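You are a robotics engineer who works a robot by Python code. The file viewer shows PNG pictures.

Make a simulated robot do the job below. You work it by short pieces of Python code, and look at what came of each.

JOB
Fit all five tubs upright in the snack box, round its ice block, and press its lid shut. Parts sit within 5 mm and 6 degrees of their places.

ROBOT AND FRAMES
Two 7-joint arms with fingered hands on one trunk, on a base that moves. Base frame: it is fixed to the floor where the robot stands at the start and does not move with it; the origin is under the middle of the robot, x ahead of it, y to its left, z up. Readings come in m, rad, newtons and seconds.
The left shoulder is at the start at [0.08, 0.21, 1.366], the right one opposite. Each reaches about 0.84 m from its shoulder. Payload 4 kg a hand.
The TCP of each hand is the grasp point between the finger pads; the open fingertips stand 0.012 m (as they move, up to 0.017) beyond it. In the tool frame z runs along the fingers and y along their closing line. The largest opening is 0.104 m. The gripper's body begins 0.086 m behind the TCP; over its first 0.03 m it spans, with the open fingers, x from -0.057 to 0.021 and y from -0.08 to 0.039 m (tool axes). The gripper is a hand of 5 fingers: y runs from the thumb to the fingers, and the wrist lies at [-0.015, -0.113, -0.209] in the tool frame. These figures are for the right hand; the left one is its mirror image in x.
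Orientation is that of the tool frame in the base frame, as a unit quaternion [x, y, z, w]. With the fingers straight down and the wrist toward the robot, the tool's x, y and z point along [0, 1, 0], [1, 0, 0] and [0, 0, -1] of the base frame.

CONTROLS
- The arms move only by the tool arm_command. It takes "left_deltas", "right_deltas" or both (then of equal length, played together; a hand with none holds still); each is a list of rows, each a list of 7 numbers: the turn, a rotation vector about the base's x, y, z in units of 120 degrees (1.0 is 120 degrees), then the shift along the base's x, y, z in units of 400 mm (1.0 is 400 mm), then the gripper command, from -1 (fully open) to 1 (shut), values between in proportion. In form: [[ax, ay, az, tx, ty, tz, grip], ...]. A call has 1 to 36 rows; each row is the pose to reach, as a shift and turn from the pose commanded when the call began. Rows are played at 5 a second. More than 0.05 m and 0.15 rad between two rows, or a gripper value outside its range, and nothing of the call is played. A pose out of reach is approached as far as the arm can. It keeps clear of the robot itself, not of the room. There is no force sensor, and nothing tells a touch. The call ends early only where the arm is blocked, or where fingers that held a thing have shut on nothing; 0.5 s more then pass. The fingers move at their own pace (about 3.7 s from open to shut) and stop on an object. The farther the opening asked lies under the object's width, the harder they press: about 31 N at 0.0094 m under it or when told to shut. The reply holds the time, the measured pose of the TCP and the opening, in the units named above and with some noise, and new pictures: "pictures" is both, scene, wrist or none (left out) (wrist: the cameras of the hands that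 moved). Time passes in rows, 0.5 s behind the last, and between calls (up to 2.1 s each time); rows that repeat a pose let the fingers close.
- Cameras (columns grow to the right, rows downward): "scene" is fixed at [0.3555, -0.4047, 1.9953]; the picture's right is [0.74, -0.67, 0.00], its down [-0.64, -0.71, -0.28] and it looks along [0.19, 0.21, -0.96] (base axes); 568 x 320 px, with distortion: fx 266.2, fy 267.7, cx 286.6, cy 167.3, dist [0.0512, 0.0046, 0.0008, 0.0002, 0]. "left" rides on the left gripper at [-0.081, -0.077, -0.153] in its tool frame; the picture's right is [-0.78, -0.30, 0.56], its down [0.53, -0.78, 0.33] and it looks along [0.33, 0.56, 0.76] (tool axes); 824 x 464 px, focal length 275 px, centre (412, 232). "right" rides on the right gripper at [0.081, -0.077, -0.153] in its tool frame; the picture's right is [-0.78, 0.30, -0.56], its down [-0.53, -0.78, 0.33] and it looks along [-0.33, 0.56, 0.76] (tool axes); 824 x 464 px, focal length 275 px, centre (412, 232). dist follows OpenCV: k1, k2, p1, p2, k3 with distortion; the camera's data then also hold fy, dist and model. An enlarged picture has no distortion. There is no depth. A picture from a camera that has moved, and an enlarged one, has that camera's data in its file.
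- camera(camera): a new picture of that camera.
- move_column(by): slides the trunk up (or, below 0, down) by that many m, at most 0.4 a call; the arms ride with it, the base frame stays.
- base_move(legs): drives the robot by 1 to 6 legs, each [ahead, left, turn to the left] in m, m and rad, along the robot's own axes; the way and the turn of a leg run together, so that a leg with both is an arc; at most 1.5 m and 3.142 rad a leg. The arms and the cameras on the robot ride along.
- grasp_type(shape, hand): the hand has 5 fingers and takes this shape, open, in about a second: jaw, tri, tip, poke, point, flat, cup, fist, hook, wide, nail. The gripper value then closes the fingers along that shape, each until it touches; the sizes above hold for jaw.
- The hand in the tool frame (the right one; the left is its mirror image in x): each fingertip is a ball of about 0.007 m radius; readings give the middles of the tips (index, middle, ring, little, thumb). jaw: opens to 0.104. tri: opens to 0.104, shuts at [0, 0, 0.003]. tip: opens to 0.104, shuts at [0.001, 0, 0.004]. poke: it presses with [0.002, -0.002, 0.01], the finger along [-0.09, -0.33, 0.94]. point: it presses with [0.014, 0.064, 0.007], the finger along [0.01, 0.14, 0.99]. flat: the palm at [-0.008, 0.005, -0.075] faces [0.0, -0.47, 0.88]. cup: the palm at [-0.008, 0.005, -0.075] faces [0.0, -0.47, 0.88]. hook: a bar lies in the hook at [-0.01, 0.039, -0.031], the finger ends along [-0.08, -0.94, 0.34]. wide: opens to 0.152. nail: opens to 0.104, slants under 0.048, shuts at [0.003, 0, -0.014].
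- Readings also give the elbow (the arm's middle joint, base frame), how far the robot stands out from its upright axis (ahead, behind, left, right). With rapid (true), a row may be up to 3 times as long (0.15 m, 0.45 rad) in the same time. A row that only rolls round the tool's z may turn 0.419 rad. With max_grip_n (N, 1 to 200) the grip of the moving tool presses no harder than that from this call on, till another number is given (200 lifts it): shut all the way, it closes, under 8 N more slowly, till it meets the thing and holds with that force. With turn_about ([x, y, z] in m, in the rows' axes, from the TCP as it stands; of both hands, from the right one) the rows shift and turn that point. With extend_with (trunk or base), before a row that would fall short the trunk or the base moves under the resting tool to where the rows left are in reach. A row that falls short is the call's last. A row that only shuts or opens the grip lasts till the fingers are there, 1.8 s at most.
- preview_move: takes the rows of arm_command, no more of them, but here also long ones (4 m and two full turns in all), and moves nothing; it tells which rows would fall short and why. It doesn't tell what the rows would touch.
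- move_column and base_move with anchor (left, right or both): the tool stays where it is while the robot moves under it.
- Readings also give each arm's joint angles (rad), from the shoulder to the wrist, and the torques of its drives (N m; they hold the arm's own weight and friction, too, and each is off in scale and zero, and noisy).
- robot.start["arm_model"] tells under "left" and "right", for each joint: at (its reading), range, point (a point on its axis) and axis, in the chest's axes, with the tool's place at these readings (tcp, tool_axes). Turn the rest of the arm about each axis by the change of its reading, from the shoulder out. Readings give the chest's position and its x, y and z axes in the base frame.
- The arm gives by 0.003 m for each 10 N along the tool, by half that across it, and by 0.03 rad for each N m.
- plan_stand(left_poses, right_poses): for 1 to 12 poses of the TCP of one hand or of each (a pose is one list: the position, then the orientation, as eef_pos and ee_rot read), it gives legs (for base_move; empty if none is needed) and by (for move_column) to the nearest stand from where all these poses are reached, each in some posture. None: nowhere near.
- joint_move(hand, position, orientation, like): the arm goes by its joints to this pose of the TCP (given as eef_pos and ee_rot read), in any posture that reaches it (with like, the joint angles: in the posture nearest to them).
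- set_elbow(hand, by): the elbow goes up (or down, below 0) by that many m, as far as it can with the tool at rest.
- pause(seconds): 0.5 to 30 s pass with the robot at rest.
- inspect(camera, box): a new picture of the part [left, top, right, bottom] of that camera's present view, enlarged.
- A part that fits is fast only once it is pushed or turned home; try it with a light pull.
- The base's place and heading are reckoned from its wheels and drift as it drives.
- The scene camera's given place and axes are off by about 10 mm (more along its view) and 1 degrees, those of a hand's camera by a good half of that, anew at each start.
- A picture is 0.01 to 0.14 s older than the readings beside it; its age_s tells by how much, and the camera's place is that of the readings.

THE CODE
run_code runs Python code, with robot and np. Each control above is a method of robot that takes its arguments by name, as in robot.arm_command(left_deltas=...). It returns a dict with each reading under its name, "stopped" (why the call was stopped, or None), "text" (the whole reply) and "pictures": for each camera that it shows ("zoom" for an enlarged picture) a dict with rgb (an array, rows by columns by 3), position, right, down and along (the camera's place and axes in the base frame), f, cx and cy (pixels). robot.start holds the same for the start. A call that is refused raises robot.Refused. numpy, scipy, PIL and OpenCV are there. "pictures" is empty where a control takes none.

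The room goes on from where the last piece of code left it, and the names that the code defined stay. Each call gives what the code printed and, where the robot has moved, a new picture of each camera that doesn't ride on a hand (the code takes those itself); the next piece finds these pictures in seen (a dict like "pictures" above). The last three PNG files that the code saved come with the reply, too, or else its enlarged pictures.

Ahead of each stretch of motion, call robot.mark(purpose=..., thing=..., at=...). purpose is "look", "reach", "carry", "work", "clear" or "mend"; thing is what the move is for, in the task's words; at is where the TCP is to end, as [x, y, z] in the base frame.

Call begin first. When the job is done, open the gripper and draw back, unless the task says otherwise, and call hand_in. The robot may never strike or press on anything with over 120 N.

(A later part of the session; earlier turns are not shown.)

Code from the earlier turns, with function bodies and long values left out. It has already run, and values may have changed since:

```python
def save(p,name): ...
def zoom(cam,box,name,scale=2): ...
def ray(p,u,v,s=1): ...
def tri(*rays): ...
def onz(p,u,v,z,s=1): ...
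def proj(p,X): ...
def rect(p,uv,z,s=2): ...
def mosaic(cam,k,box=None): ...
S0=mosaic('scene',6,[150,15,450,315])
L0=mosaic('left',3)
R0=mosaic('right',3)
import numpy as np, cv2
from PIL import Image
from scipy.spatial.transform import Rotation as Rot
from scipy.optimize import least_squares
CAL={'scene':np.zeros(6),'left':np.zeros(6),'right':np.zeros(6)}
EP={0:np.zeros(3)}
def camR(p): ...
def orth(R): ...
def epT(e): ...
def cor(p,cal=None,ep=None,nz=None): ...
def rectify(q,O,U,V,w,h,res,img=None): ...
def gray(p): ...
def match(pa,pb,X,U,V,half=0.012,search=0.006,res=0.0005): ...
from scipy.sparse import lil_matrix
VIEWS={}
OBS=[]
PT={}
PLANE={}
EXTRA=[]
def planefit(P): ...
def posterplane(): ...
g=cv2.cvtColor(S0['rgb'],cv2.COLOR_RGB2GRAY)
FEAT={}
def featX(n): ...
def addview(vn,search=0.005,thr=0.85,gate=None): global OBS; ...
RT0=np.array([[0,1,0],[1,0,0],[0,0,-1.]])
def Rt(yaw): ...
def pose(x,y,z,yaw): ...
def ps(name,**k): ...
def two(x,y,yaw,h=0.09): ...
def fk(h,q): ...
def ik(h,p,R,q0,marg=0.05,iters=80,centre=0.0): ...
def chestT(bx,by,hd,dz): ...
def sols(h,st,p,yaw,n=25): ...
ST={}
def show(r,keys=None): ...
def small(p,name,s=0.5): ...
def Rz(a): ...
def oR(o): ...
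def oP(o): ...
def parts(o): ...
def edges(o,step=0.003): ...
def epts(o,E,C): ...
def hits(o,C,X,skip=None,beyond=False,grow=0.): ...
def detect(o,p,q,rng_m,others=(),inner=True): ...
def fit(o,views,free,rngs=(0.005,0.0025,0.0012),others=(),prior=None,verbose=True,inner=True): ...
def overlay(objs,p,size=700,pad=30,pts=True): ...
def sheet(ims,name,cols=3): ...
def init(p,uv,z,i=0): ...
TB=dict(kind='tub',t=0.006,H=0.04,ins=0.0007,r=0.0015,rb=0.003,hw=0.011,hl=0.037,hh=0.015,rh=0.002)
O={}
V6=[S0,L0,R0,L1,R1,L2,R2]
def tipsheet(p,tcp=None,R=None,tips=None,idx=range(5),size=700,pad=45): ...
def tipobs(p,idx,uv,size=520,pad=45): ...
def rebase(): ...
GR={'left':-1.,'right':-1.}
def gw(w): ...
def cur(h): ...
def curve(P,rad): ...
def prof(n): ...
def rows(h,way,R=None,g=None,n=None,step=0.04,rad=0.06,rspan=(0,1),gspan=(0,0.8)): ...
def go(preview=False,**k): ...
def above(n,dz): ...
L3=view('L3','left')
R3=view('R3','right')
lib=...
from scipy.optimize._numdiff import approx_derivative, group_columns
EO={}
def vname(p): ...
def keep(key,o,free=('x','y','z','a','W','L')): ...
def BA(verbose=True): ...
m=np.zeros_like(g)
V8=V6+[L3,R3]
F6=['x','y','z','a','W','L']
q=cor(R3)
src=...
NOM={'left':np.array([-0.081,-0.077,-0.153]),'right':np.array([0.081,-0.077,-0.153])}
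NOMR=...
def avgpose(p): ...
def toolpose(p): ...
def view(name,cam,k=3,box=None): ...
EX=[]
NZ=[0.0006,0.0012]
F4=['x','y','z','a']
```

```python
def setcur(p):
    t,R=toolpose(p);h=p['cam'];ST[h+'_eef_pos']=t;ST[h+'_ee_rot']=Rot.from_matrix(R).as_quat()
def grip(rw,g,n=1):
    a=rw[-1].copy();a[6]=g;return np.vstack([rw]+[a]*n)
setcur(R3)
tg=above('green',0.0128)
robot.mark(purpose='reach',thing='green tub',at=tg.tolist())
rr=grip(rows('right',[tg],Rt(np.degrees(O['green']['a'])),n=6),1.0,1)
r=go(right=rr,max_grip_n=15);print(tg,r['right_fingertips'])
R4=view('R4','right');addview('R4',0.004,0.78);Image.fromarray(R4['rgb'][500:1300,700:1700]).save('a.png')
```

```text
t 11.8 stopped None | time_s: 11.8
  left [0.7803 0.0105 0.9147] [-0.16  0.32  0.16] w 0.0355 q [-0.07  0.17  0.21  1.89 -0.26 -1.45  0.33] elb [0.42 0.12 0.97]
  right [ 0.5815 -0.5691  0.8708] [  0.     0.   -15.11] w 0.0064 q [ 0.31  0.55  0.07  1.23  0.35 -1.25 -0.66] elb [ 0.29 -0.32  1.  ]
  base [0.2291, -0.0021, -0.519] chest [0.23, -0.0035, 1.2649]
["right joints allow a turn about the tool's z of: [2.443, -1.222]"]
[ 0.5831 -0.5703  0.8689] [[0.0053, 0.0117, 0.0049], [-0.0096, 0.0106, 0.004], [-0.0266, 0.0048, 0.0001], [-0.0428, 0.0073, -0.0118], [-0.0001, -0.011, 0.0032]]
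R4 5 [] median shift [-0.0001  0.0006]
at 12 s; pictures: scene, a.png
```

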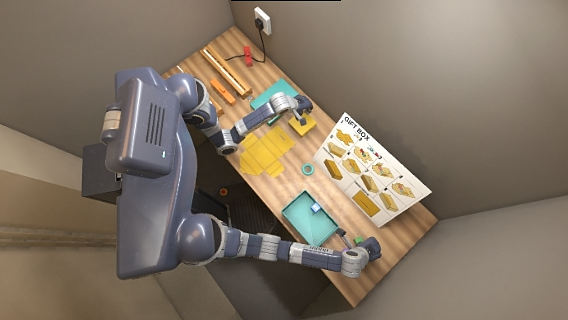

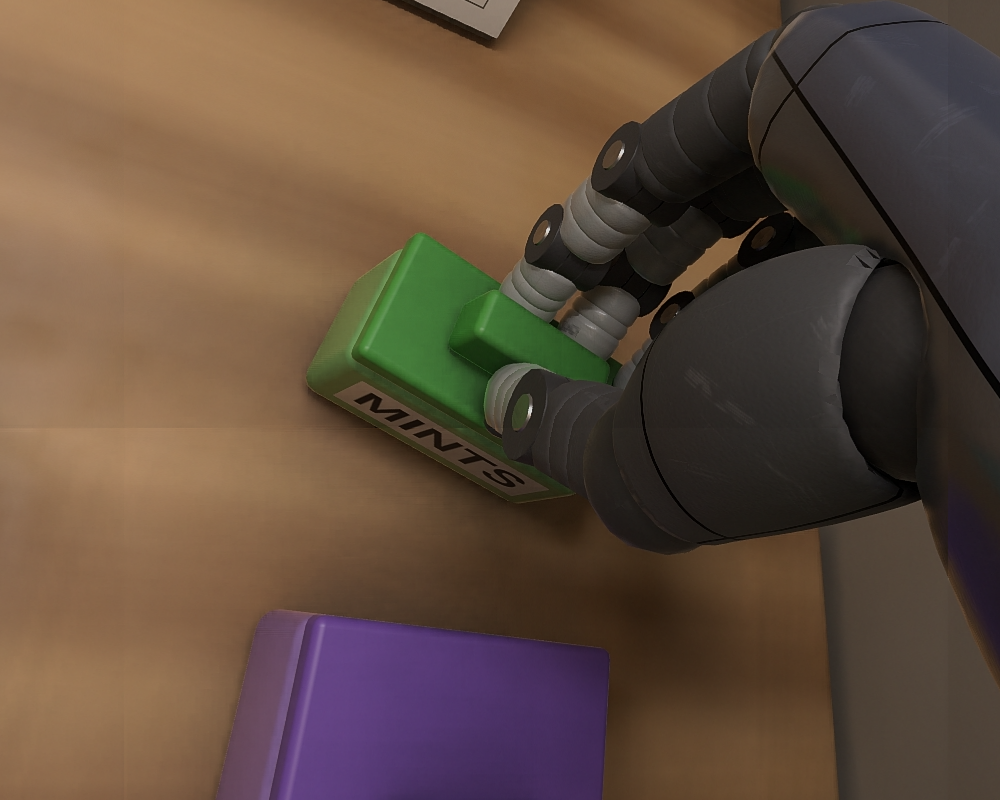

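```python
lib=r'''
def locate(p,objs,others=(),rngs=(0.0029,0.0012)):
    vn=vname(p);ob=[o for o in OBS if o[1]==vn and o[0] in PT]
    X=np.array([PT[o[0]] for o in ob]).reshape(-1,3);uv=np.array([o[2:4] for o in ob]).reshape(-1,2)
    for rg in rngs:
        q=cor(p);D=[detect(o,p,q,rg,[t for t in list(objs)+list(others) if t is not o],False) for o in objs]
        def res(x,split=False):
            q=cor(p,nz=x);out=[((proj(q,X)-uv)/0.4).ravel() if len(X) else np.zeros(0)]
            for o,(E,U,n) in zip(objs,D): out.append(((proj(q,epts(o,E,q['position'])[0])-U)*n).sum(1) if len(E) else np.zeros(0))
            return out if split else np.concatenate(out+[x/np.repeat(NZ,3)])
        s=least_squares(res,p.get('nz',np.zeros(6)),loss='soft_l1',x_scale=1e-3);p['nz']=s.x
    print('locate',vn,s.x,[(len(r),round(float(np.median(np.abs(r))),2) if len(r) else 0) for r in res(s.x,True)])
def eul(R): return Rot.from_matrix(R).as_euler('xyz',degrees=True).round(2)
def inhand(o,p):
    t,R=toolpose(p);G=(R.T@(oP(o)-t),R.T@oR(o));print('tool',t,eul(R@RT0.T),'in hand',RT0@G[0],eul(RT0@G[1]));return G
def setobj(o,P,R):
    z=R[:,2];rv=np.cross([0,0,1],z);rv*=np.arccos(np.clip(z[2],-1,1))/max(np.linalg.norm(rv),1e-12);Q=Rot.from_rotvec(rv).as_matrix().T@R
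    o.update(x=P[0],y=P[1],z=P[2],rx=rv[0],ry=rv[1],a=np.arctan2(Q[1,0],Q[0,0]))
def predict(o,G,p):
    t,R=toolpose(p);setobj(o,t+R@G[0],R@G[1])
def toolfor(G,P,a):
    R=Rz(a)@G[1].T;return np.array(P)-R@G[0],R
SLOT=dict(green=(0.051,0.068,0),yellow=(0.017,-0.051,0),orange=(-0.051,-0.017,0),red=(-0.017,0.085,-np.pi/2),purple=(0,0.034,0),lid=(0,0,0))
def slot(n,dz,off=(0,0)):
    b=O['box'];s=SLOT[n];return oP(b)+Rz(b['a'])@np.array([s[0]+off[0],s[1]+off[1],dz]),b['a']+s[2]
def err(n):
    o=O[n];P,a=slot(n,0);bot=oP(o)-oR(o)[:,2]*o['H']
    print(n,'top off mm',((oP(o)-P)*1000).round(1),'bottom off mm',((bot-P)*1000).round(1),'yaw',round(np.degrees(o['a']-a),2),'tilt',np.degrees([o.get('rx',0),o.get('ry',0)]).round(2))
def rest(n): return [O[k] for k in O if k!=n]
'''
open('lib7.py','w').write(lib);exec(lib)
locate(R4,[O['purple'],O['box']])
FP=['x','y','z','a','rx','ry']
fit(O['green'],[R4],['x','y','a'],(0.004,0.002,0.001));G=inhand(O['green'],R4)
im1=overlay([O['green']],R4,700)
setcur(R4)
tg,Rg=toolfor(G,*slot('green',0.038+0.010));p0=cur('right')[0]
robot.mark(purpose='carry',thing='green tub',at=toolfor(G,*slot('green',0.006))[0].tolist())
rr=rows('right',[[p0[0],p0[1],0.955],[tg[0],tg[1],0.955],tg],Rg,rspan=(0.1,0.85),step=0.035,rad=0.05)
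r=go(right=rr);print(tg,r['right_fingertips'])
R5=view('R5','right');addview('R5',0.004,0.78);S5=view('S5','scene',6,[262,175,357,262])
predict(O['green'],G,R5);locate(R5,[O['box'],O['ice']],[O['green']]);predict(O['green'],G,R5);err('green')
fit(O['green'],[R5,S5],FP,(0.004,0.002,0.001),prior=dict(rx=.03,ry=.03,z=.002));G=inhand(O['green'],R5);err('green')
sheet([im1,overlay([O['green'],O['ice']],R5,700,pad=90),overlay([O['green'],O['box']],S5,700)],'a.png')
```

```text
locate R4 [-0.0004  0.0004  0.0006 -0.0003 -0.0002  0.0004] [(10, 0.29), (32, 0.11), (6, 0.06)]
green x=0.5833 y=-0.5698 a=-19.42 | [(23, 0.68)]
tool [ 0.5818 -0.5703  0.8694] [  0.06   0.02 -15.19] in hand [ 0.0013  0.0009 -0.0133] [-0.05 -0.03 -4.23]
t 15.1 stopped None | time_s: 15.1
  left [0.7807 0.0107 0.9145] [-0.16  0.32  0.16] w 0.0355 q [-0.07  0.18  0.21  1.88 -0.26 -1.45  0.33] elb [0.42 0.12 0.97]
  right [ 0.5449 -0.2832  0.9329] [-0.07  0.41  4.3 ] w 0.006 q [-0.03  0.1  -0.17  2.03  0.25 -1.52 -0.33] elb [ 0.2  -0.23  0.97]
  base [0.2291, -0.0021, -0.519] chest [0.229, -0.0016, 1.266]
["right joints allow a turn about the tool's z of: [1.396, -3.491]"]
[ 0.5434 -0.2835  0.9292] [[0.0053, 0.0117, 0.0049], [-0.0096, 0.0106, 0.004], [-0.0266, 0.0048, 0.0001], [-0.0428, 0.0073, -0.0118], [-0.0001, -0.011, 0.0032]]
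R5 46 ['k0', 'k1', 'k2', 'k4', 'k11'] median shift [0.0008 0.0018]
locate R5 [-0.0016  0.001   0.0006  0.0013  0.0003  0.0002] [(92, 0.3), (20, 0.21), (7, 0.32)]
green top off mm [ 1.2  0.3 49. ] bottom off mm [ 1.   0.2 11. ] yaw -0.15 tilt [-0.12  0.25]
green x=0.5451 y=-0.2821 z=0.9191 a=3.08 rx=-1.28 ry=1.22 | [(47, 0.08), (0, 0)]
tool [ 0.5446 -0.2831  0.9302] [-0.04  0.28  4.36] in hand [ 0.0007  0.001  -0.0111] [-1.17  1.01 -1.3 ]
green top off mm [ 0.6  0.4 51.2] bottom off mm [-0.2 -0.5 13.2] yaw 2.8 tilt [-1.28  1.22]
at 15 s; pictures: scene
```

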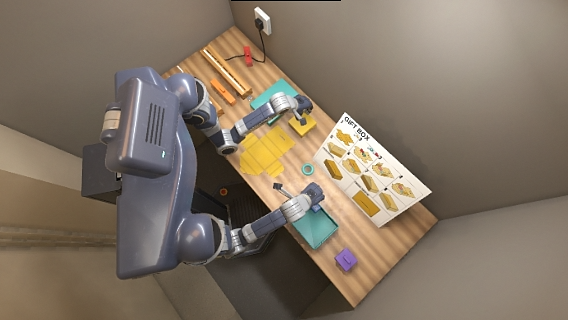

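View /workdir/runs/start0/a.png

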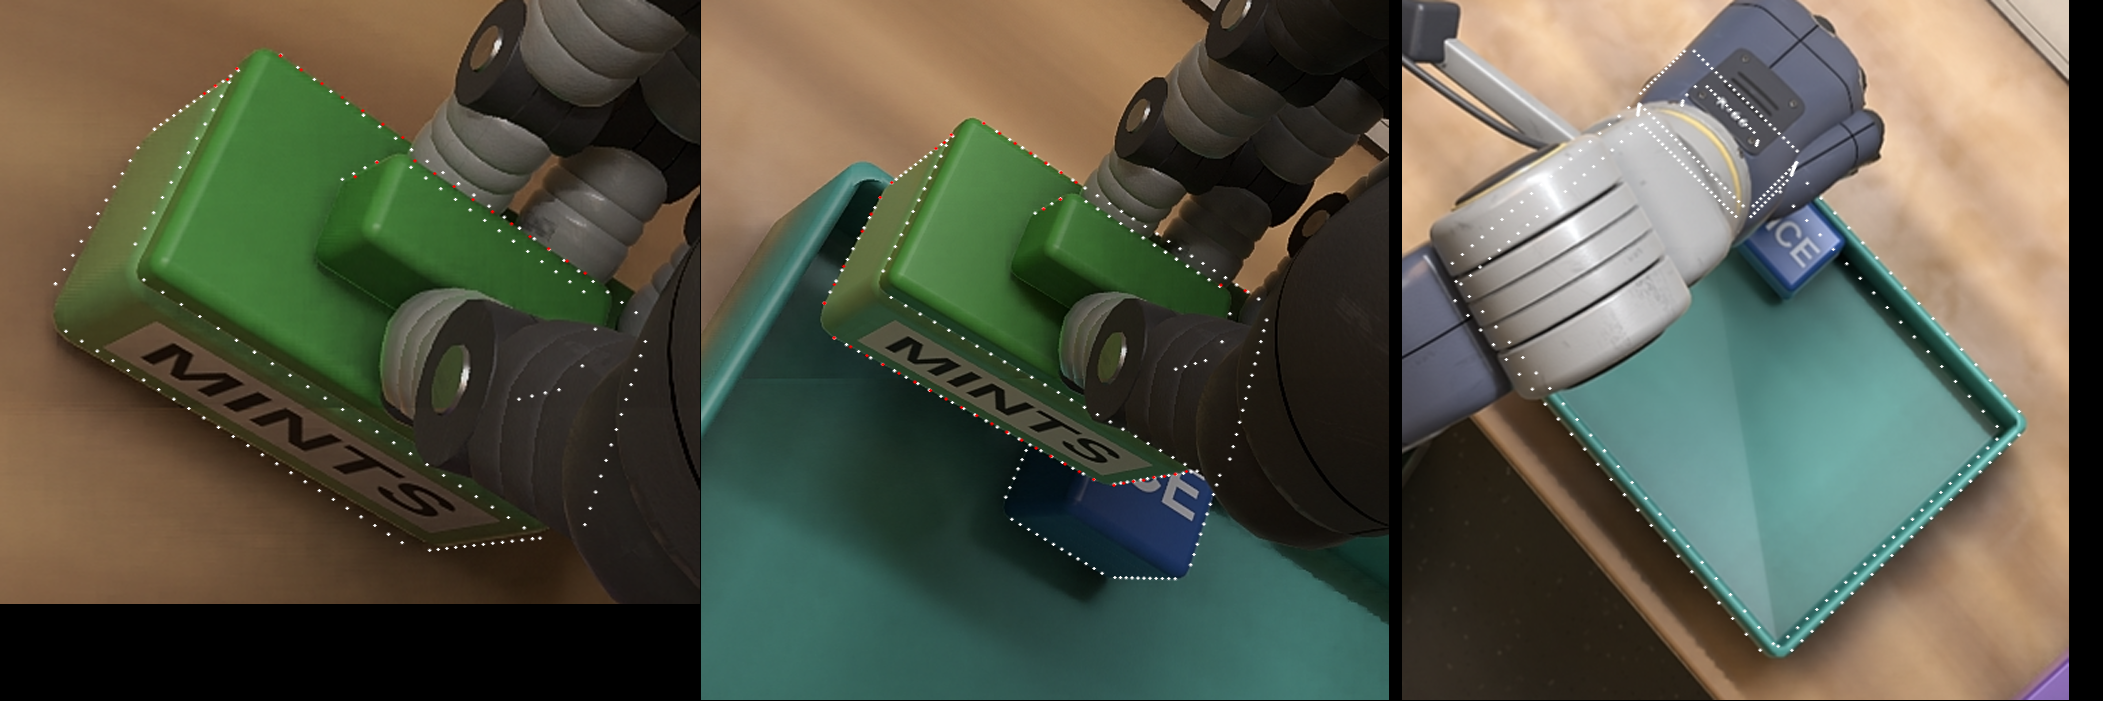

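```python
src=open('lib4.py').read()
src=src.replace("        pk=np.zeros","        if o.get('len') and rng_m<0.0013:\n            sat=hsv[:,1]>o.get('sl',0.33);w[12:-12]=np.maximum(w[12:-12],sat[2:-22]*sat[6:-18]*(sat[22:-2] if not own[i] else 0))\n        pk=np.zeros")
src=src.replace("if sc[j]<(6 if own[i] else 4): continue","if sc[j]<(5 if own[i] else (2.5 if o.get('len') else 4)): continue")
open('lib4.py','w').write(src);exec(src)
cnt=[0]
def out(ims,cols=3):
    cnt[0]+=1;sheet(ims,'o%d.png'%cnt[0],cols)
g0=dict(EO['green0'][0],len=1);p0_=dict(EO['purple0'][0],len=1,sl=0.2);y0=dict(EO['yellow0'][0],len=1)
for o in(g0,p0_,y0):
    fit(o,V8+([R4] if o is p0_ else []),F4+['H','ins','rb','r','hw','hl','hh'],(0.0012,0.001,0.0008),prior=dict(rb=.001,r=.0005))
out([overlay([g0],R3,700),overlay([p0_],R3,700),overlay([y0],L3,700)])
```

```text
green x=0.5829 y=-0.5703 z=0.8561 a=-15.40 H=0.0378 ins=-0.0000 rb=0.0036 r=0.0012 hw=0.0113 hl=0.0341 hh=0.0145 | [(92, 0.31), (0, 0), (76, 0.24), (79, 0.2), (77, 0.24), (59, 0.32), (78, 0.17), (0, 0), (76, 0.2)]
purple x=0.4969 y=-0.5685 z=0.8559 a=-1.74 H=0.0379 ins=-0.0002 rb=0.0040 r=0.0011 hw=0.0120 hl=0.0331 hh=0.0141 | [(108, 0.21), (0, 0), (58, 0.22), (115, 0.28), (111, 0.22), (68, 0.17), (110, 0.23), (0, 0), (92, 0.51), (77, 0.21)]
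yellow x=0.7789 y=0.0104 z=0.8561 a=0.29 H=0.0385 ins=-0.0007 rb=0.0060 r=0.0010 hw=0.0117 hl=0.0343 hh=0.0138 | [(131, 0.21), (109, 0.04), (69, 0.09), (126, 0.05), (0, 0), (60, 0.27), (0, 0), (122, 0.24), (0, 0)]
at 15 s; pictures: none, as the robot has not moved
```

```python
TS=dict(H=0.038,ins=0.0,rb=0.0037,r=0.0012,hw=0.012,hl=0.034,hh=0.014,len=1)
for n in('green','purple','yellow','orange','red'): O[n].update(TS)
O['purple']['sl']=0.2
fit(O['green'],[R5],FP,(0.002,0.001,0.001),prior=dict(rx=.03,ry=.03));G=inhand(O['green'],R5);err('green')
g4=dict(O['green']);predict(g4,G,R4);fit(g4,[R4],FP,(0.0012,0.001,0.001),prior=dict(rx=.03,ry=.03));inhand(g4,R4)
out([overlay([g0],R3,600),overlay([g4],R4,600),overlay([O['green']],R5,600)])
```

```text
green x=0.5457 y=-0.2826 z=0.9178 a=3.00 rx=-1.49 ry=1.05 | [(63, 0.11)]
tool [ 0.5446 -0.2831  0.9302] [-0.04  0.28  4.36] in hand [ 0.0012  0.0005 -0.0124] [-1.39  0.84 -1.38]
green top off mm [ 1.1 -0.1 49.9] bottom off mm [ 0.4 -1.1 11.9] yaw 2.71 tilt [-1.49  1.05]
green x=0.5836 y=-0.5703 z=0.8574 a=-16.90 rx=-0.01 ry=0.71 | [(56, 0.12)]
tool [ 0.5818 -0.5703  0.8694] [  0.06   0.02 -15.19] in hand [ 0.0018  0.0004 -0.0121] [-0.27  0.66 -1.72]
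at 15 s; pictures: o2.png
```

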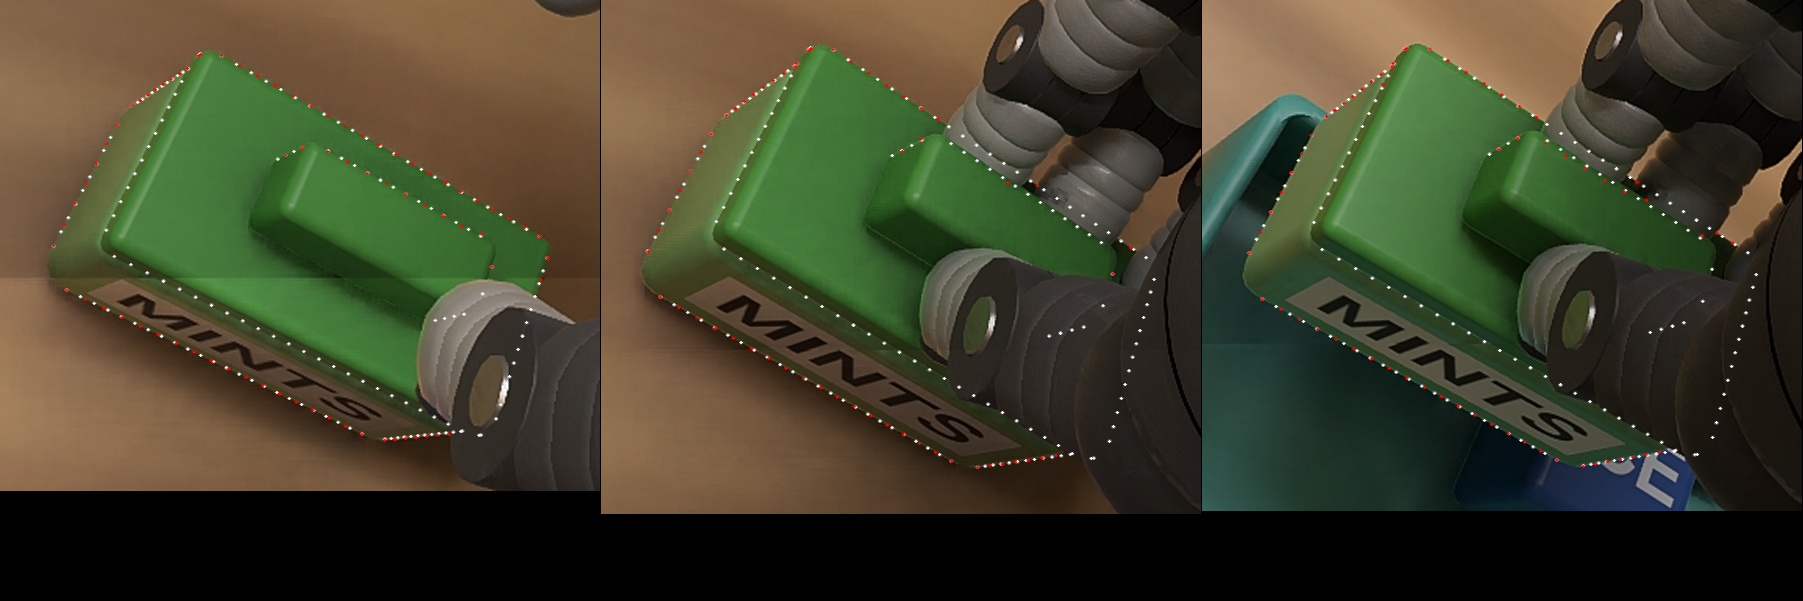

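```python
ic=dict(O['ice'],len=1);fit(ic,V6+[R5],F6+['H','r'],(0.0012,0.001),[O['box'],O['green']])
G4=inhand(g4,R4);G=((G[0]+G4[0])/2,orth(G[1]+G4[1]))
def lower(h,G,n,dz0,dz1,off=(0,0),n1=3,n2=3):
    t0,Rg=toolfor(G,*slot(n,dz0,off));t1,_=toolfor(G,*slot(n,dz1,off))
    a=rows(h,[t0],Rg,n=n1);b=np.repeat(a[-1:],n2,0);b[:,3:6]+=np.linspace(0,1,n2+1)[1:,None]*(t1-t0)/0.4
    print('target',t1,eul(Rg@RT0.T));return np.vstack([a,b])
setcur(R5)
OFF=(0.0005,0.0005)
r=go(right=lower('right',G,'green',0.042,0.031,OFF))
R6=view('R6','right');addview('R6',0.004,0.78)
predict(O['green'],G,R6);locate(R6,[O['box'],O['ice']],[O['green']]);predict(O['green'],G,R6);err('green')
fit(O['green'],[R6],FP,(0.002,0.001,0.001),[O['box'],O['ice']],prior=dict(rx=.03,ry=.03));G6=inhand(O['green'],R6);err('green')
out([overlay([O['green'],O['ice']],R6,900,pad=90)],1)
```

```text
ice x=0.5452 y=-0.3335 z=0.8676 a=0.12 W=0.0341 L=0.0333 H=0.0315 r=0.0034 | [(40, 0.37), (30, 0.09), (35, 0.07), (25, 0.19), (39, 0.16), (24, 0.16), (38, 0.19), (21, 0.12)]
tool [ 0.5818 -0.5703  0.8694] [  0.06   0.02 -15.19] in hand [ 0.0018  0.0004 -0.0121] [-0.27  0.66 -1.72]
target [ 0.5435 -0.2827  0.9111] [ 0.81 -0.77  1.82]
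t 16.7 stopped None | time_s: 16.7
  left [0.7806 0.0108 0.9145] [-0.16  0.32  0.16] w 0.0355 q [-0.07  0.18  0.21  1.88 -0.26 -1.45  0.33] elb [0.42 0.12 0.97]
  right [ 0.5421 -0.2819  0.9113] [ 0.72 -0.9   1.78] w 0.006 q [-0.03  0.02 -0.17  2.02  0.24 -1.42 -0.32] elb [ 0.18 -0.22  0.97]
  base [0.2291, -0.0021, -0.519] chest [0.2288, -0.0016, 1.266]
["right joints allow a turn about the tool's z of: [1.571, -3.665]"]
R6 41 ['k0', 'k1', 'k2', 'k4'] median shift [ 0.0008 -0.0001]
locate R6 [-0.0002  0.0002 -0.0005  0.0014 -0.0006 -0.001 ] [(82, 0.32), (19, 0.24), (2, 0.42)]
green top off mm [-0.6  1.1 30.3] bottom off mm [-0.4  1.1 -7.7] yaw 0.15 tilt [-0.02 -0.19]
green x=0.5436 y=-0.2815 z=0.8983 a=-0.67 rx=-0.99 ry=-0.22 | [(64, 0.2)]
tool [ 0.5424 -0.282   0.9104] [ 0.78 -0.96  1.97] in hand [ 0.001   0.0004 -0.0122] [-1.81  0.69 -2.65]
green top off mm [-1.   1.  30.4] bottom off mm [-0.9  0.4 -7.6] yaw -0.95 tilt [-0.99 -0.22]
at 17 s; pictures: scene, o3.png
```

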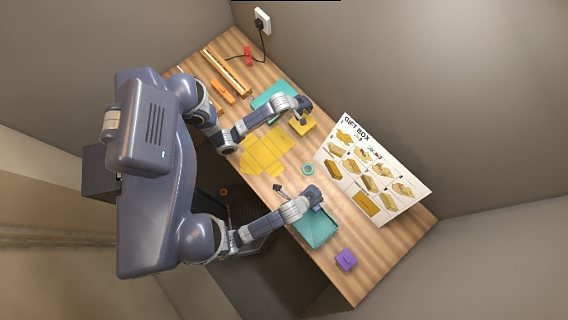

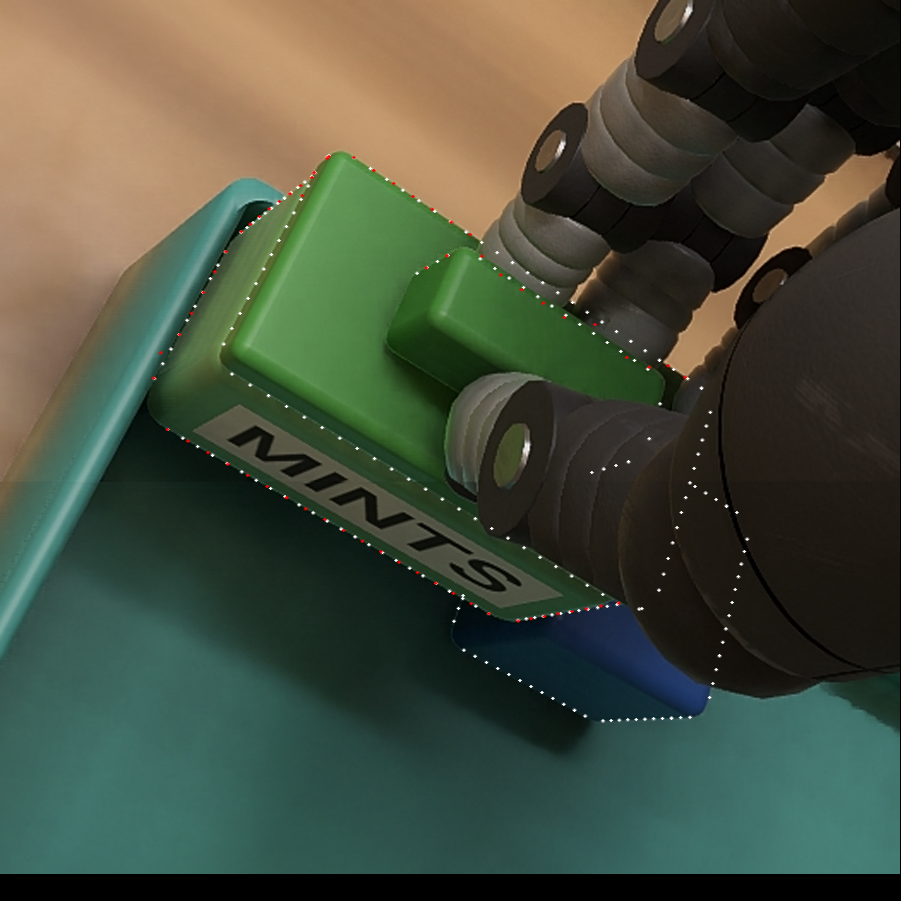

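```python
O['ice'].update({k:ic[k] for k in('x','y','z','W','L','H','r')});O['ice']['a']=O['box']['a']
G=((G[0]*2+G6[0])/3,orth(2*G[1]+G6[1]))
setcur(R6);tg,Rg=toolfor(G,*slot('green',0.006,OFF))
r=go(right=rows('right',[tg],Rg,n=5));print(tg,r['right_joint torques'],r['right_fingertips'])
R7=view('R7','right');addview('R7',0.004,0.78)
predict(O['green'],G,R7);locate(R7,[O['box'],O['ice']],[O['green']]);predict(O['green'],G,R7);err('green')
fit(O['green'],[R7],FP,(0.002,0.001,0.001),[O['box'],O['ice']],prior=dict(rx=.03,ry=.03));G7=inhand(O['green'],R7);err('green')
out([overlay([O['green'],O['ice']],R7,900,pad=90)],1)
```

```text
t 18.5 stopped None | time_s: 18.5
  left [0.7804 0.011  0.9147] [-0.16  0.32  0.16] w 0.0355 q [-0.07  0.18  0.21  1.88 -0.26 -1.45  0.33] elb [0.42 0.12 0.97]
  right [ 0.5438 -0.2817  0.8873] [ 1.21 -0.59  1.94] w 0.0062 q [-0.02 -0.   -0.16  1.96  0.25 -1.34 -0.35] elb [ 0.17 -0.22  0.97]
  base [0.2291, -0.0021, -0.519] chest [0.2294, -0.0008, 1.2659]
["right joints allow a turn about the tool's z of: [1.571, -3.491]"]
[ 0.5436 -0.2827  0.8861] [0.9, 4.74, 0.76, 4.56, -0.15, 0.51, -0.14] [[0.0049, 0.0099, 0.0041], [-0.0105, 0.0107, 0.0042], [-0.0266, 0.0048, 0.0001], [-0.0428, 0.0073, -0.0118], [0.0003, -0.0121, 0.0036]]
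R7 40 ['k0', 'k1', 'k2', 'k4'] median shift [-0.0008  0.0002]
locate R7 [0.0005 0.0009 0.0001 0.0011 0.0001 0.0004] [(80, 0.47), (15, 0.24), (1, 0.06)]
green top off mm [ 0.8 -0.3  6.8] bottom off mm [  0.8  -0.3 -31.2] yaw -0.21 tilt [0.05 0.09]
green x=0.5445 y=-0.2827 z=0.8753 a=0.24 rx=0.11 ry=-0.91 | [(46, 0.19)]
tool [ 0.544  -0.2836  0.8869] [ 1.18 -0.68  1.97] in hand [ 0.0004  0.0006 -0.0116] [-1.1  -0.27 -1.73]
green top off mm [-0.1 -0.2  7.4] bottom off mm [  0.5  -0.1 -30.6] yaw -0.05 tilt [ 0.11 -0.91]
at 18 s; pictures: scene, o4.png
```

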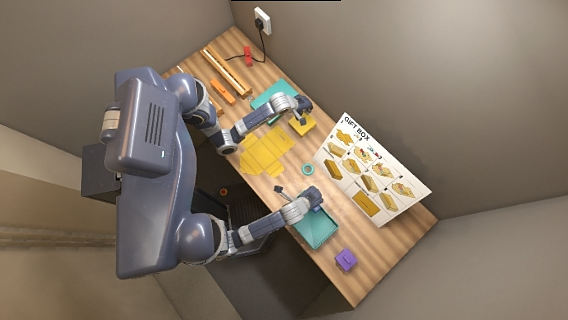

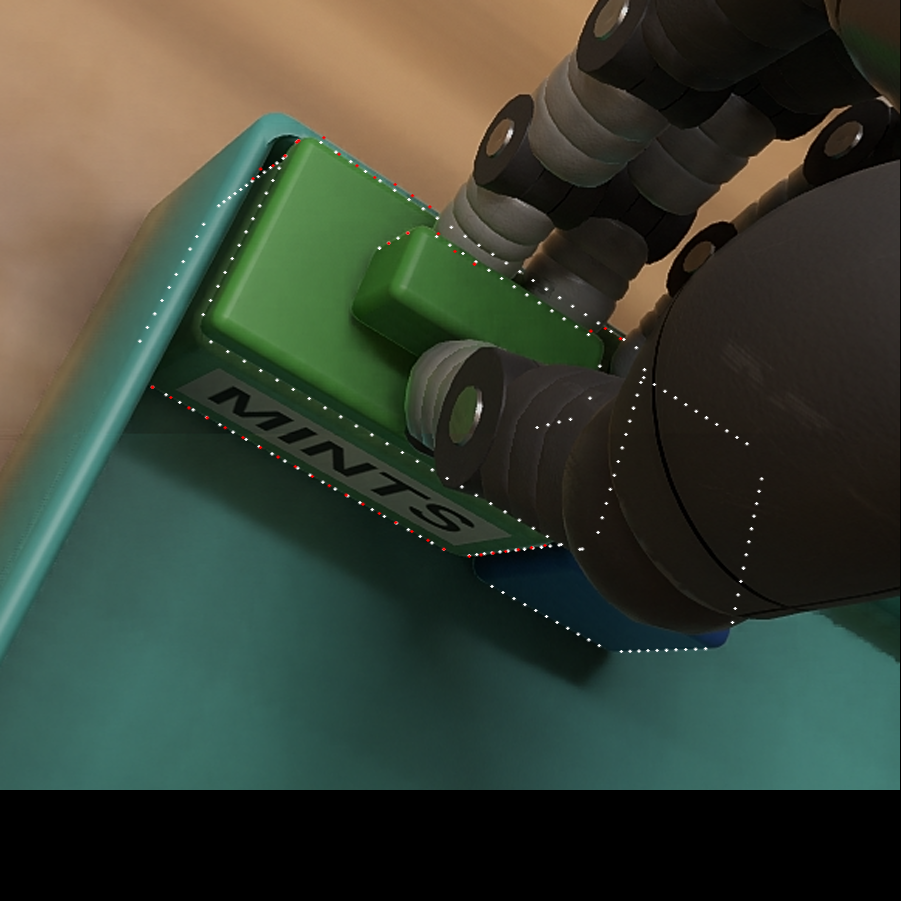

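```python
def release(h,w=0.03,up=0.04):
    a=np.zeros((1,7));a[0,6]=gw(w);GR[h]=gw(w);p=cur(h)[0]
    return np.vstack([a,rows(h,[p+[0,0,up]],None,n=3)])
p0=cur('right')[0]
robot.mark(purpose='clear',thing='green tub',at=(p0+[0,0,0.04]).tolist())
r=go(right=release('right',0.034))
robot.mark(purpose='reach',thing='purple tub',at=above('purple',0.0128).tolist())
p0=cur('right')[0];tg=above('purple',0.05)
r=go(right=rows('right',[[tg[0],tg[1]+0.03,0.935],tg],Rt(np.degrees(O['purple']['a'])),rad=0.1))
R8=view('R8','right');addview('R8',0.004,0.78);S8=view('S8','scene',6,[262,175,357,262])
locate(R8,[O['box'],O['purple']])
O['green'].update(rx=0,ry=0);fit(O['green'],[S8],['x','y','a'],(0.002,0.001),[O['box'],O['ice']]);err('green')
b=dict(O['box']);fit(b,[S8],['x','y','a'],(0.002,0.001),[O['green']],inner=False)
print(toolpose(R8)[0],tg)
out([overlay([O['green'],O['ice'],O['box']],S8,800),overlay([O['purple']],R8,800,pad=150)],2)
```

```text
t 20.5 stopped None | time_s: 20.5
  left [0.7805 0.0108 0.9145] [-0.16  0.32  0.16] w 0.0355 q [-0.07  0.18  0.21  1.88 -0.26 -1.45  0.33] elb [0.42 0.12 0.97]
  right [ 0.5429 -0.2835  0.9264] [ 1.21 -0.59  1.94] w 0.0342 q [-0.02  0.07 -0.16  2.04  0.25 -1.49 -0.3 ] elb [ 0.19 -0.22  0.97]
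  base [0.2291, -0.0021, -0.519] chest [0.2298, -0.0013, 1.2659]
["right joints allow a turn about the tool's z of: [1.396, -3.665]"]
t 23.8 stopped None | time_s: 23.8
  left [0.7802 0.0103 0.9147] [-0.16  0.32  0.16] w 0.0355 q [-0.07  0.17  0.21  1.89 -0.26 -1.45  0.33] elb [0.42 0.12 0.97]
  right [ 0.4994 -0.5675  0.906 ] [ 0.08 -0.24 -1.3 ] w 0.0342 q [ 0.46  0.51  0.15  1.42  0.5  -1.59 -1.  ] elb [ 0.27 -0.33  0.99]
  base [0.2291, -0.0021, -0.519] chest [0.229, -0.0035, 1.2659]
["right joints allow a turn about the tool's z of: [3.84, -2.269]"]
R8 8 ['ice'] median shift [-0.      0.0014]
locate R8 [-0.0009  0.0011 -0.0001 -0.0008  0.     -0.0001] [(16, 0.36), (20, 0.12), (90, 0.38)]
green x=0.5448 y=-0.2838 a=0.34 | [(57, 0.33)]
green top off mm [ 0.2 -1.3  7.4] bottom off mm [  0.2  -1.3 -30.6] yaw 0.06 tilt [0. 0.]
box x=0.4940 y=-0.3508 a=0.27 | [(72, 0.07)]
[ 0.4989 -0.5679  0.9051] [ 0.497  -0.5685  0.9062]
at 24 s; pictures: scene, o5.png
```

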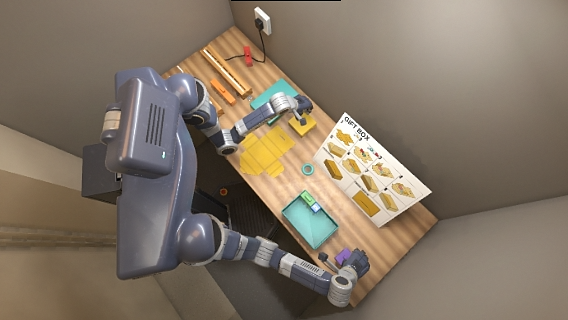

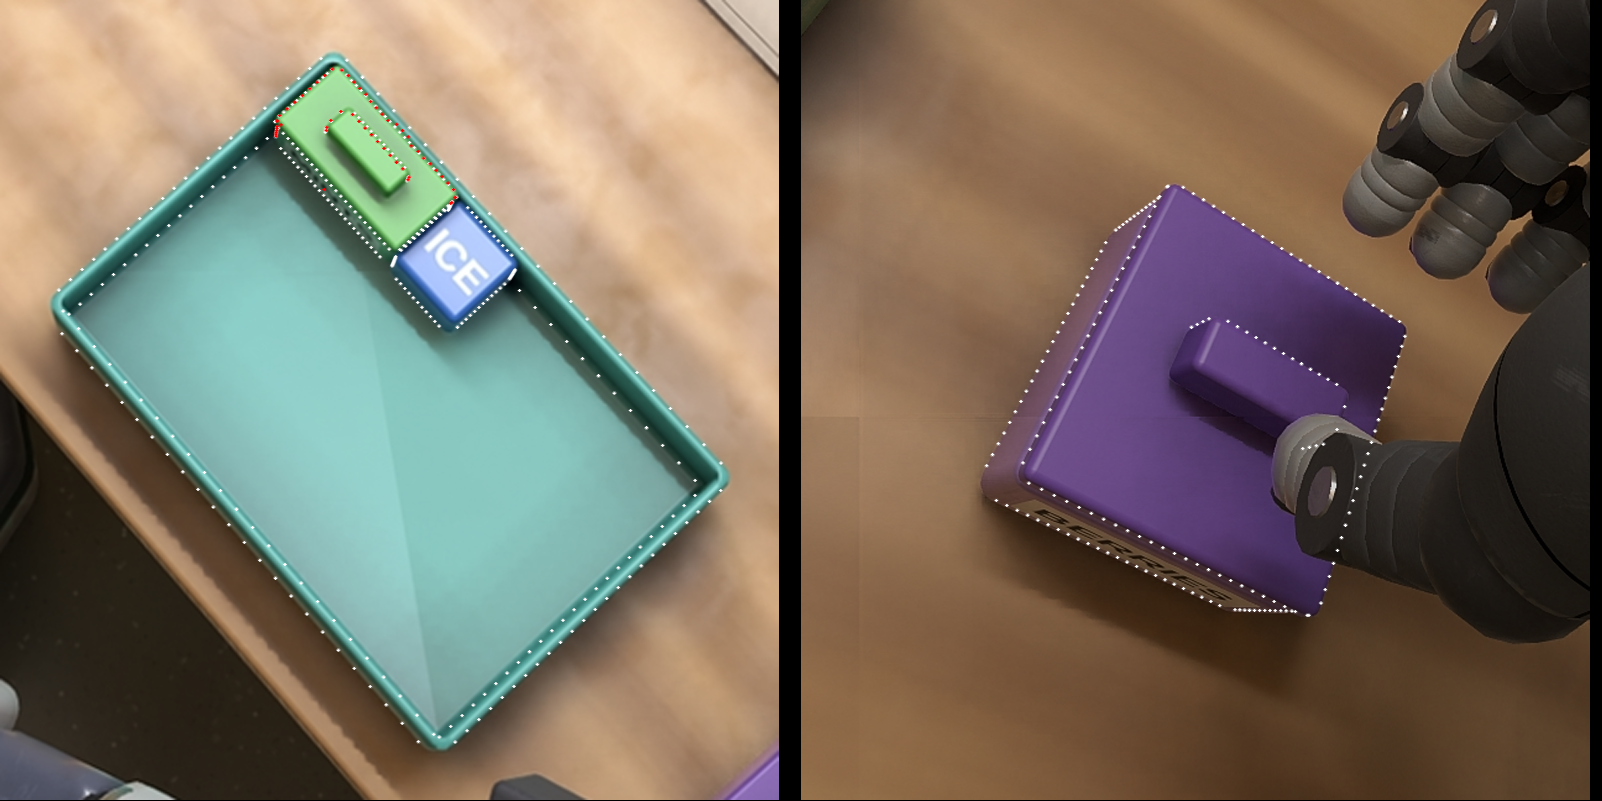

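```python
def sync():
    for n in EO:
        k=n[:-1]
        if k in STILL: O[k].update({f:EO[n][0][f] for f in EO[n][1]})
STILL={'box','purple','yellow'}
fit(O['box'],[R4,R5,R6,R7,R8],['x'],(0.0015,),[O['green']],inner=False,prior={'x':1e-6});keep('box0',O['box'],F6)
fit(O['purple'],V8+[R4,R8],F4,(0.0012,),rest('purple'),inner=False);keep('purple0',O['purple'],F4)
del EO['ice0']
BA(['R4','R5','R6','R7','R8']);rebase();sync()
setcur(R8);tg=above('purple',0.0125)
r=go(right=grip(rows('right',[tg],Rt(np.degrees(O['purple']['a'])),n=5),1.0,1),max_grip_n=15);print(tg,r['right_fingertips'])
R9=view('R9','right');addview('R9',0.004,0.78);locate(R9,[O['box']]);STILL.discard('purple')
fit(O['purple'],[R9],['x','y','a'],(0.004,0.002,0.001));G9=inhand(O['purple'],R9)
pp=dict(O['purple']);fit(pp,[R9],FP,(0.0012,0.001),prior=dict(rx=.03,ry=.03));inhand(pp,R9)
out([overlay([O['purple']],R9,800,pad=60),overlay([pp],R9,800,pad=60)],2)
```

```text
box x=0.4939 | [(6, 0.02), (20, 0.21), (19, 0.23), (16, 0.21), (20, 0.11)]
purple x=0.4969 y=-0.5685 z=0.8560 a=-1.71 | [(94, 0.16), (0, 0), (53, 0.18), (115, 0.31), (96, 0.14), (64, 0.56), (96, 0.12), (0, 0), (78, 0.33), (73, 0.22), (90, 0.34)]
scene [-0.0043 -0.0018 -0.0229  0.0197 -0.0254 -0.0081] +- [0.0015 0.0014 0.0011 0.0011 0.0012 0.0012]
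left [ 0.0059  0.0062 -0.0023 -0.0056  0.0085 -0.0004] +- [0.0006 0.0006 0.001  0.0012 0.001  0.0012]
right [ 0.0002  0.0014  0.0109  0.0111 -0.006   0.0048] +- [0.0006 0.0006 0.001  0.001  0.0009 0.001 ]
R4 [(5, 0.19), ('purple0', 0.1)] [-0.0001 -0.0001  0.0002 -0.0006  0.      0.0004]
R5 [(46, 0.12), ('box0', 0.11)] [-0.0011  0.0004  0.0006  0.0005  0.0002  0.    ]
R6 [(41, 0.13), ('box0', 0.12)] [ 0.0003 -0.0004 -0.0005  0.0006 -0.0006 -0.0012]
R7 [(40, 0.18), ('box0', 0.15)] [0.0009 0.0004 0.0001 0.0004 0.0001 0.0002]
R8 [(8, 0.12), ('box0', 0.1), ('purple0', 0.21)] [-0.0007  0.0006 -0.0001 -0.0008  0.0001  0.0002]
box0 [ 0.4941 -0.3504  0.8686  0.0051  0.1387  0.2066] +- [0.0006 0.0006 0.001 ]
green0 [ 0.5833 -0.5697  0.8568 -0.2695] +- [0.0007 0.0006 0.001 ]
purple0 [ 0.4971 -0.5679  0.8567 -0.03  ] +- [0.0007 0.0006 0.001 ]
yellow0 [0.7793 0.0109 0.8567 0.0052] +- [0.0008 0.0007 0.001 ]
card z 0.8208
rebase shift [-0.      0.0004  0.0007] rot [-0.     -0.0006  0.0002] scale 0.9992
t 27.2 stopped None | time_s: 27.2
  left [0.7802 0.0104 0.9147] [-0.16  0.32  0.16] w 0.0355 q [-0.07  0.18  0.21  1.89 -0.26 -1.45  0.33] elb [0.42 0.12 0.97]
  right [ 0.4967 -0.5689  0.871 ] [ 0.09 -0.24 -1.94] w 0.0041 q [ 0.46  0.47  0.15  1.35  0.5  -1.49 -1.05] elb [ 0.26 -0.32  0.99]
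  base [0.2291, -0.0021, -0.519] chest [0.2287, -0.0033, 1.2659]
["right joints allow a turn about the tool's z of: [3.665, -1.92]"]
[ 0.4971 -0.5679  0.8692] [[0.0079, 0.0089, 0.0054], [-0.0112, 0.0104, 0.0037], [-0.0271, 0.0042, 0.0018], [-0.0433, 0.0056, -0.012], [0.0002, -0.0125, 0.0031]]
R9 4 [] median shift [-0.0001 -0.0005]
locate R9 [ 0.0001 -0.0005  0.0004 -0.0002 -0.0002  0.0005] [(8, 0.12), (13, 0.04)]
purple x=0.4986 y=-0.5682 a=0.15 | [(81, 0.35)]
tool [ 0.4974 -0.5692  0.87  ] [ 0.04 -0.28 -1.89] in hand [ 0.0011  0.0011 -0.0133] [-0.03  0.28  2.04]
purple x=0.4985 y=-0.5683 z=0.8561 a=0.28 rx=-0.17 ry=-1.55 | [(84, 0.25)]
tool [ 0.4974 -0.5692  0.87  ] [ 0.04 -0.28 -1.89] in hand [ 0.001   0.001  -0.0139] [-0.21 -1.26  2.18]
at 27 s; pictures: scene, o6.png
```

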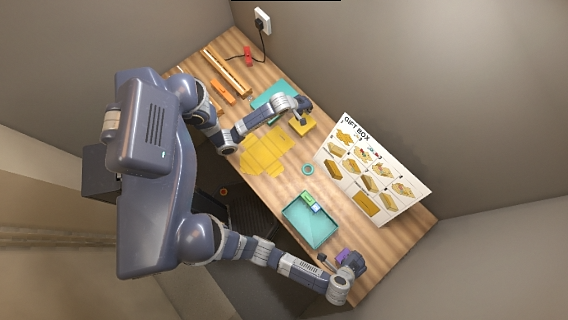

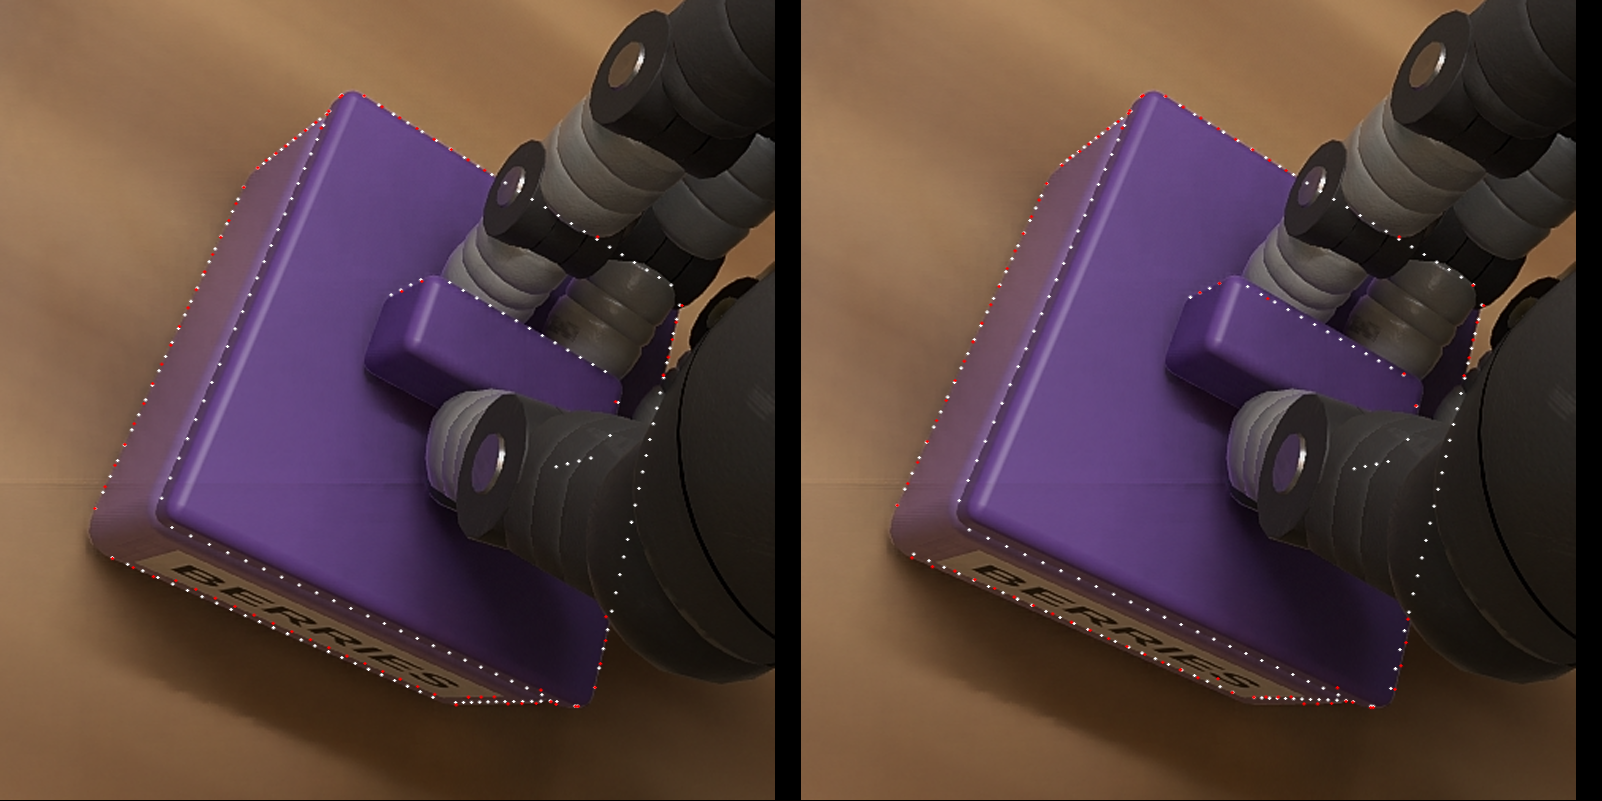

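```python
def measure(name,h,n,G,static,extra=(),rngs=(0.004,0.002,0.001,0.001),pz=0.02):
    p=view(name,h);addview(name,0.004,0.78);o=O[n];st=[O[k] for k in static]
    predict(o,G,p);locate(p,[O['box']],[o]+[s for s in st if s is not O['box']]);predict(o,G,p);err(n)
    fit(o,[p]+list(extra),FP,rngs,st,prior=dict(rx=.03,ry=.03,z=pz));Gn=inhand(o,p);err(n);return p,Gn
G=G9;setcur(R9)
tg,Rg=toolfor(G,*slot('purple',0.038+0.014));p0=cur('right')[0]
robot.mark(purpose='carry',thing='purple tub',at=toolfor(G,*slot('purple',0.006))[0].tolist())
r=go(right=rows('right',[[p0[0],p0[1],0.955],[tg[0],tg[1],0.955],tg],Rg,rspan=(0.1,0.85),step=0.035,rad=0.05));print(tg,r['right_fingertips'])
S10=view('S10','scene',6,[262,175,357,262])
R10,G10=measure('R10','right','purple',G,['box','ice','green'],[S10])
out([overlay([O['purple'],O['green']],R10,800,pad=90),overlay([O['purple'],O['box']],S10,800)],2)
```

```text
t 30.7 stopped None | time_s: 30.7
  left [0.7805 0.0107 0.9146] [-0.16  0.32  0.16] w 0.0355 q [-0.07  0.18  0.21  1.88 -0.26 -1.45  0.33] elb [0.42 0.12 0.97]
  right [ 0.4923 -0.3165  0.9335] [ 0.08 -0.24 -1.78] w 0.0041 q [ 0.08 -0.04 -0.09  2.17  0.28 -1.54 -0.41] elb [ 0.17 -0.21  0.97]
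  base [0.2291, -0.0021, -0.519] chest [0.2285, -0.0031, 1.2659]
["right joints allow a turn about the tool's z of: [1.396, -3.84]"]
[ 0.4927 -0.3174  0.934 ] [[0.0053, 0.0095, 0.0046], [-0.0107, 0.0104, 0.0033], [-0.0271, 0.0042, 0.0018], [-0.0433, 0.0056, -0.012], [0.0002, -0.0125, 0.0031]]
R10 43 ['k1', 'k2', 'k4'] median shift [-0.0005 -0.0001]
locate R10 [ 0.0005  0.0002 -0.0006 -0.0008 -0.0003 -0.    ] [(86, 0.24), (40, 0.14)]
purple top off mm [-0.3  0.9 51.5] bottom off mm [-0.3  0.9 13.5] yaw -0.06 tilt [0.02 0.12]
purple x=0.4934 y=-0.3156 z=0.9203 a=-2.20 rx=-0.42 ry=-0.27 | [(39, 0.19), (4, 0.46)]
tool [ 0.4925 -0.3165  0.9334] [ 0.06 -0.17 -1.81] in hand [ 0.0008  0.001  -0.0131] [-0.47 -0.12 -0.39]
purple top off mm [-0.6  0.8 51.6] bottom off mm [-0.4  0.5 13.7] yaw -2.49 tilt [-0.42 -0.27]
at 31 s; pictures: scene, o7.png
```

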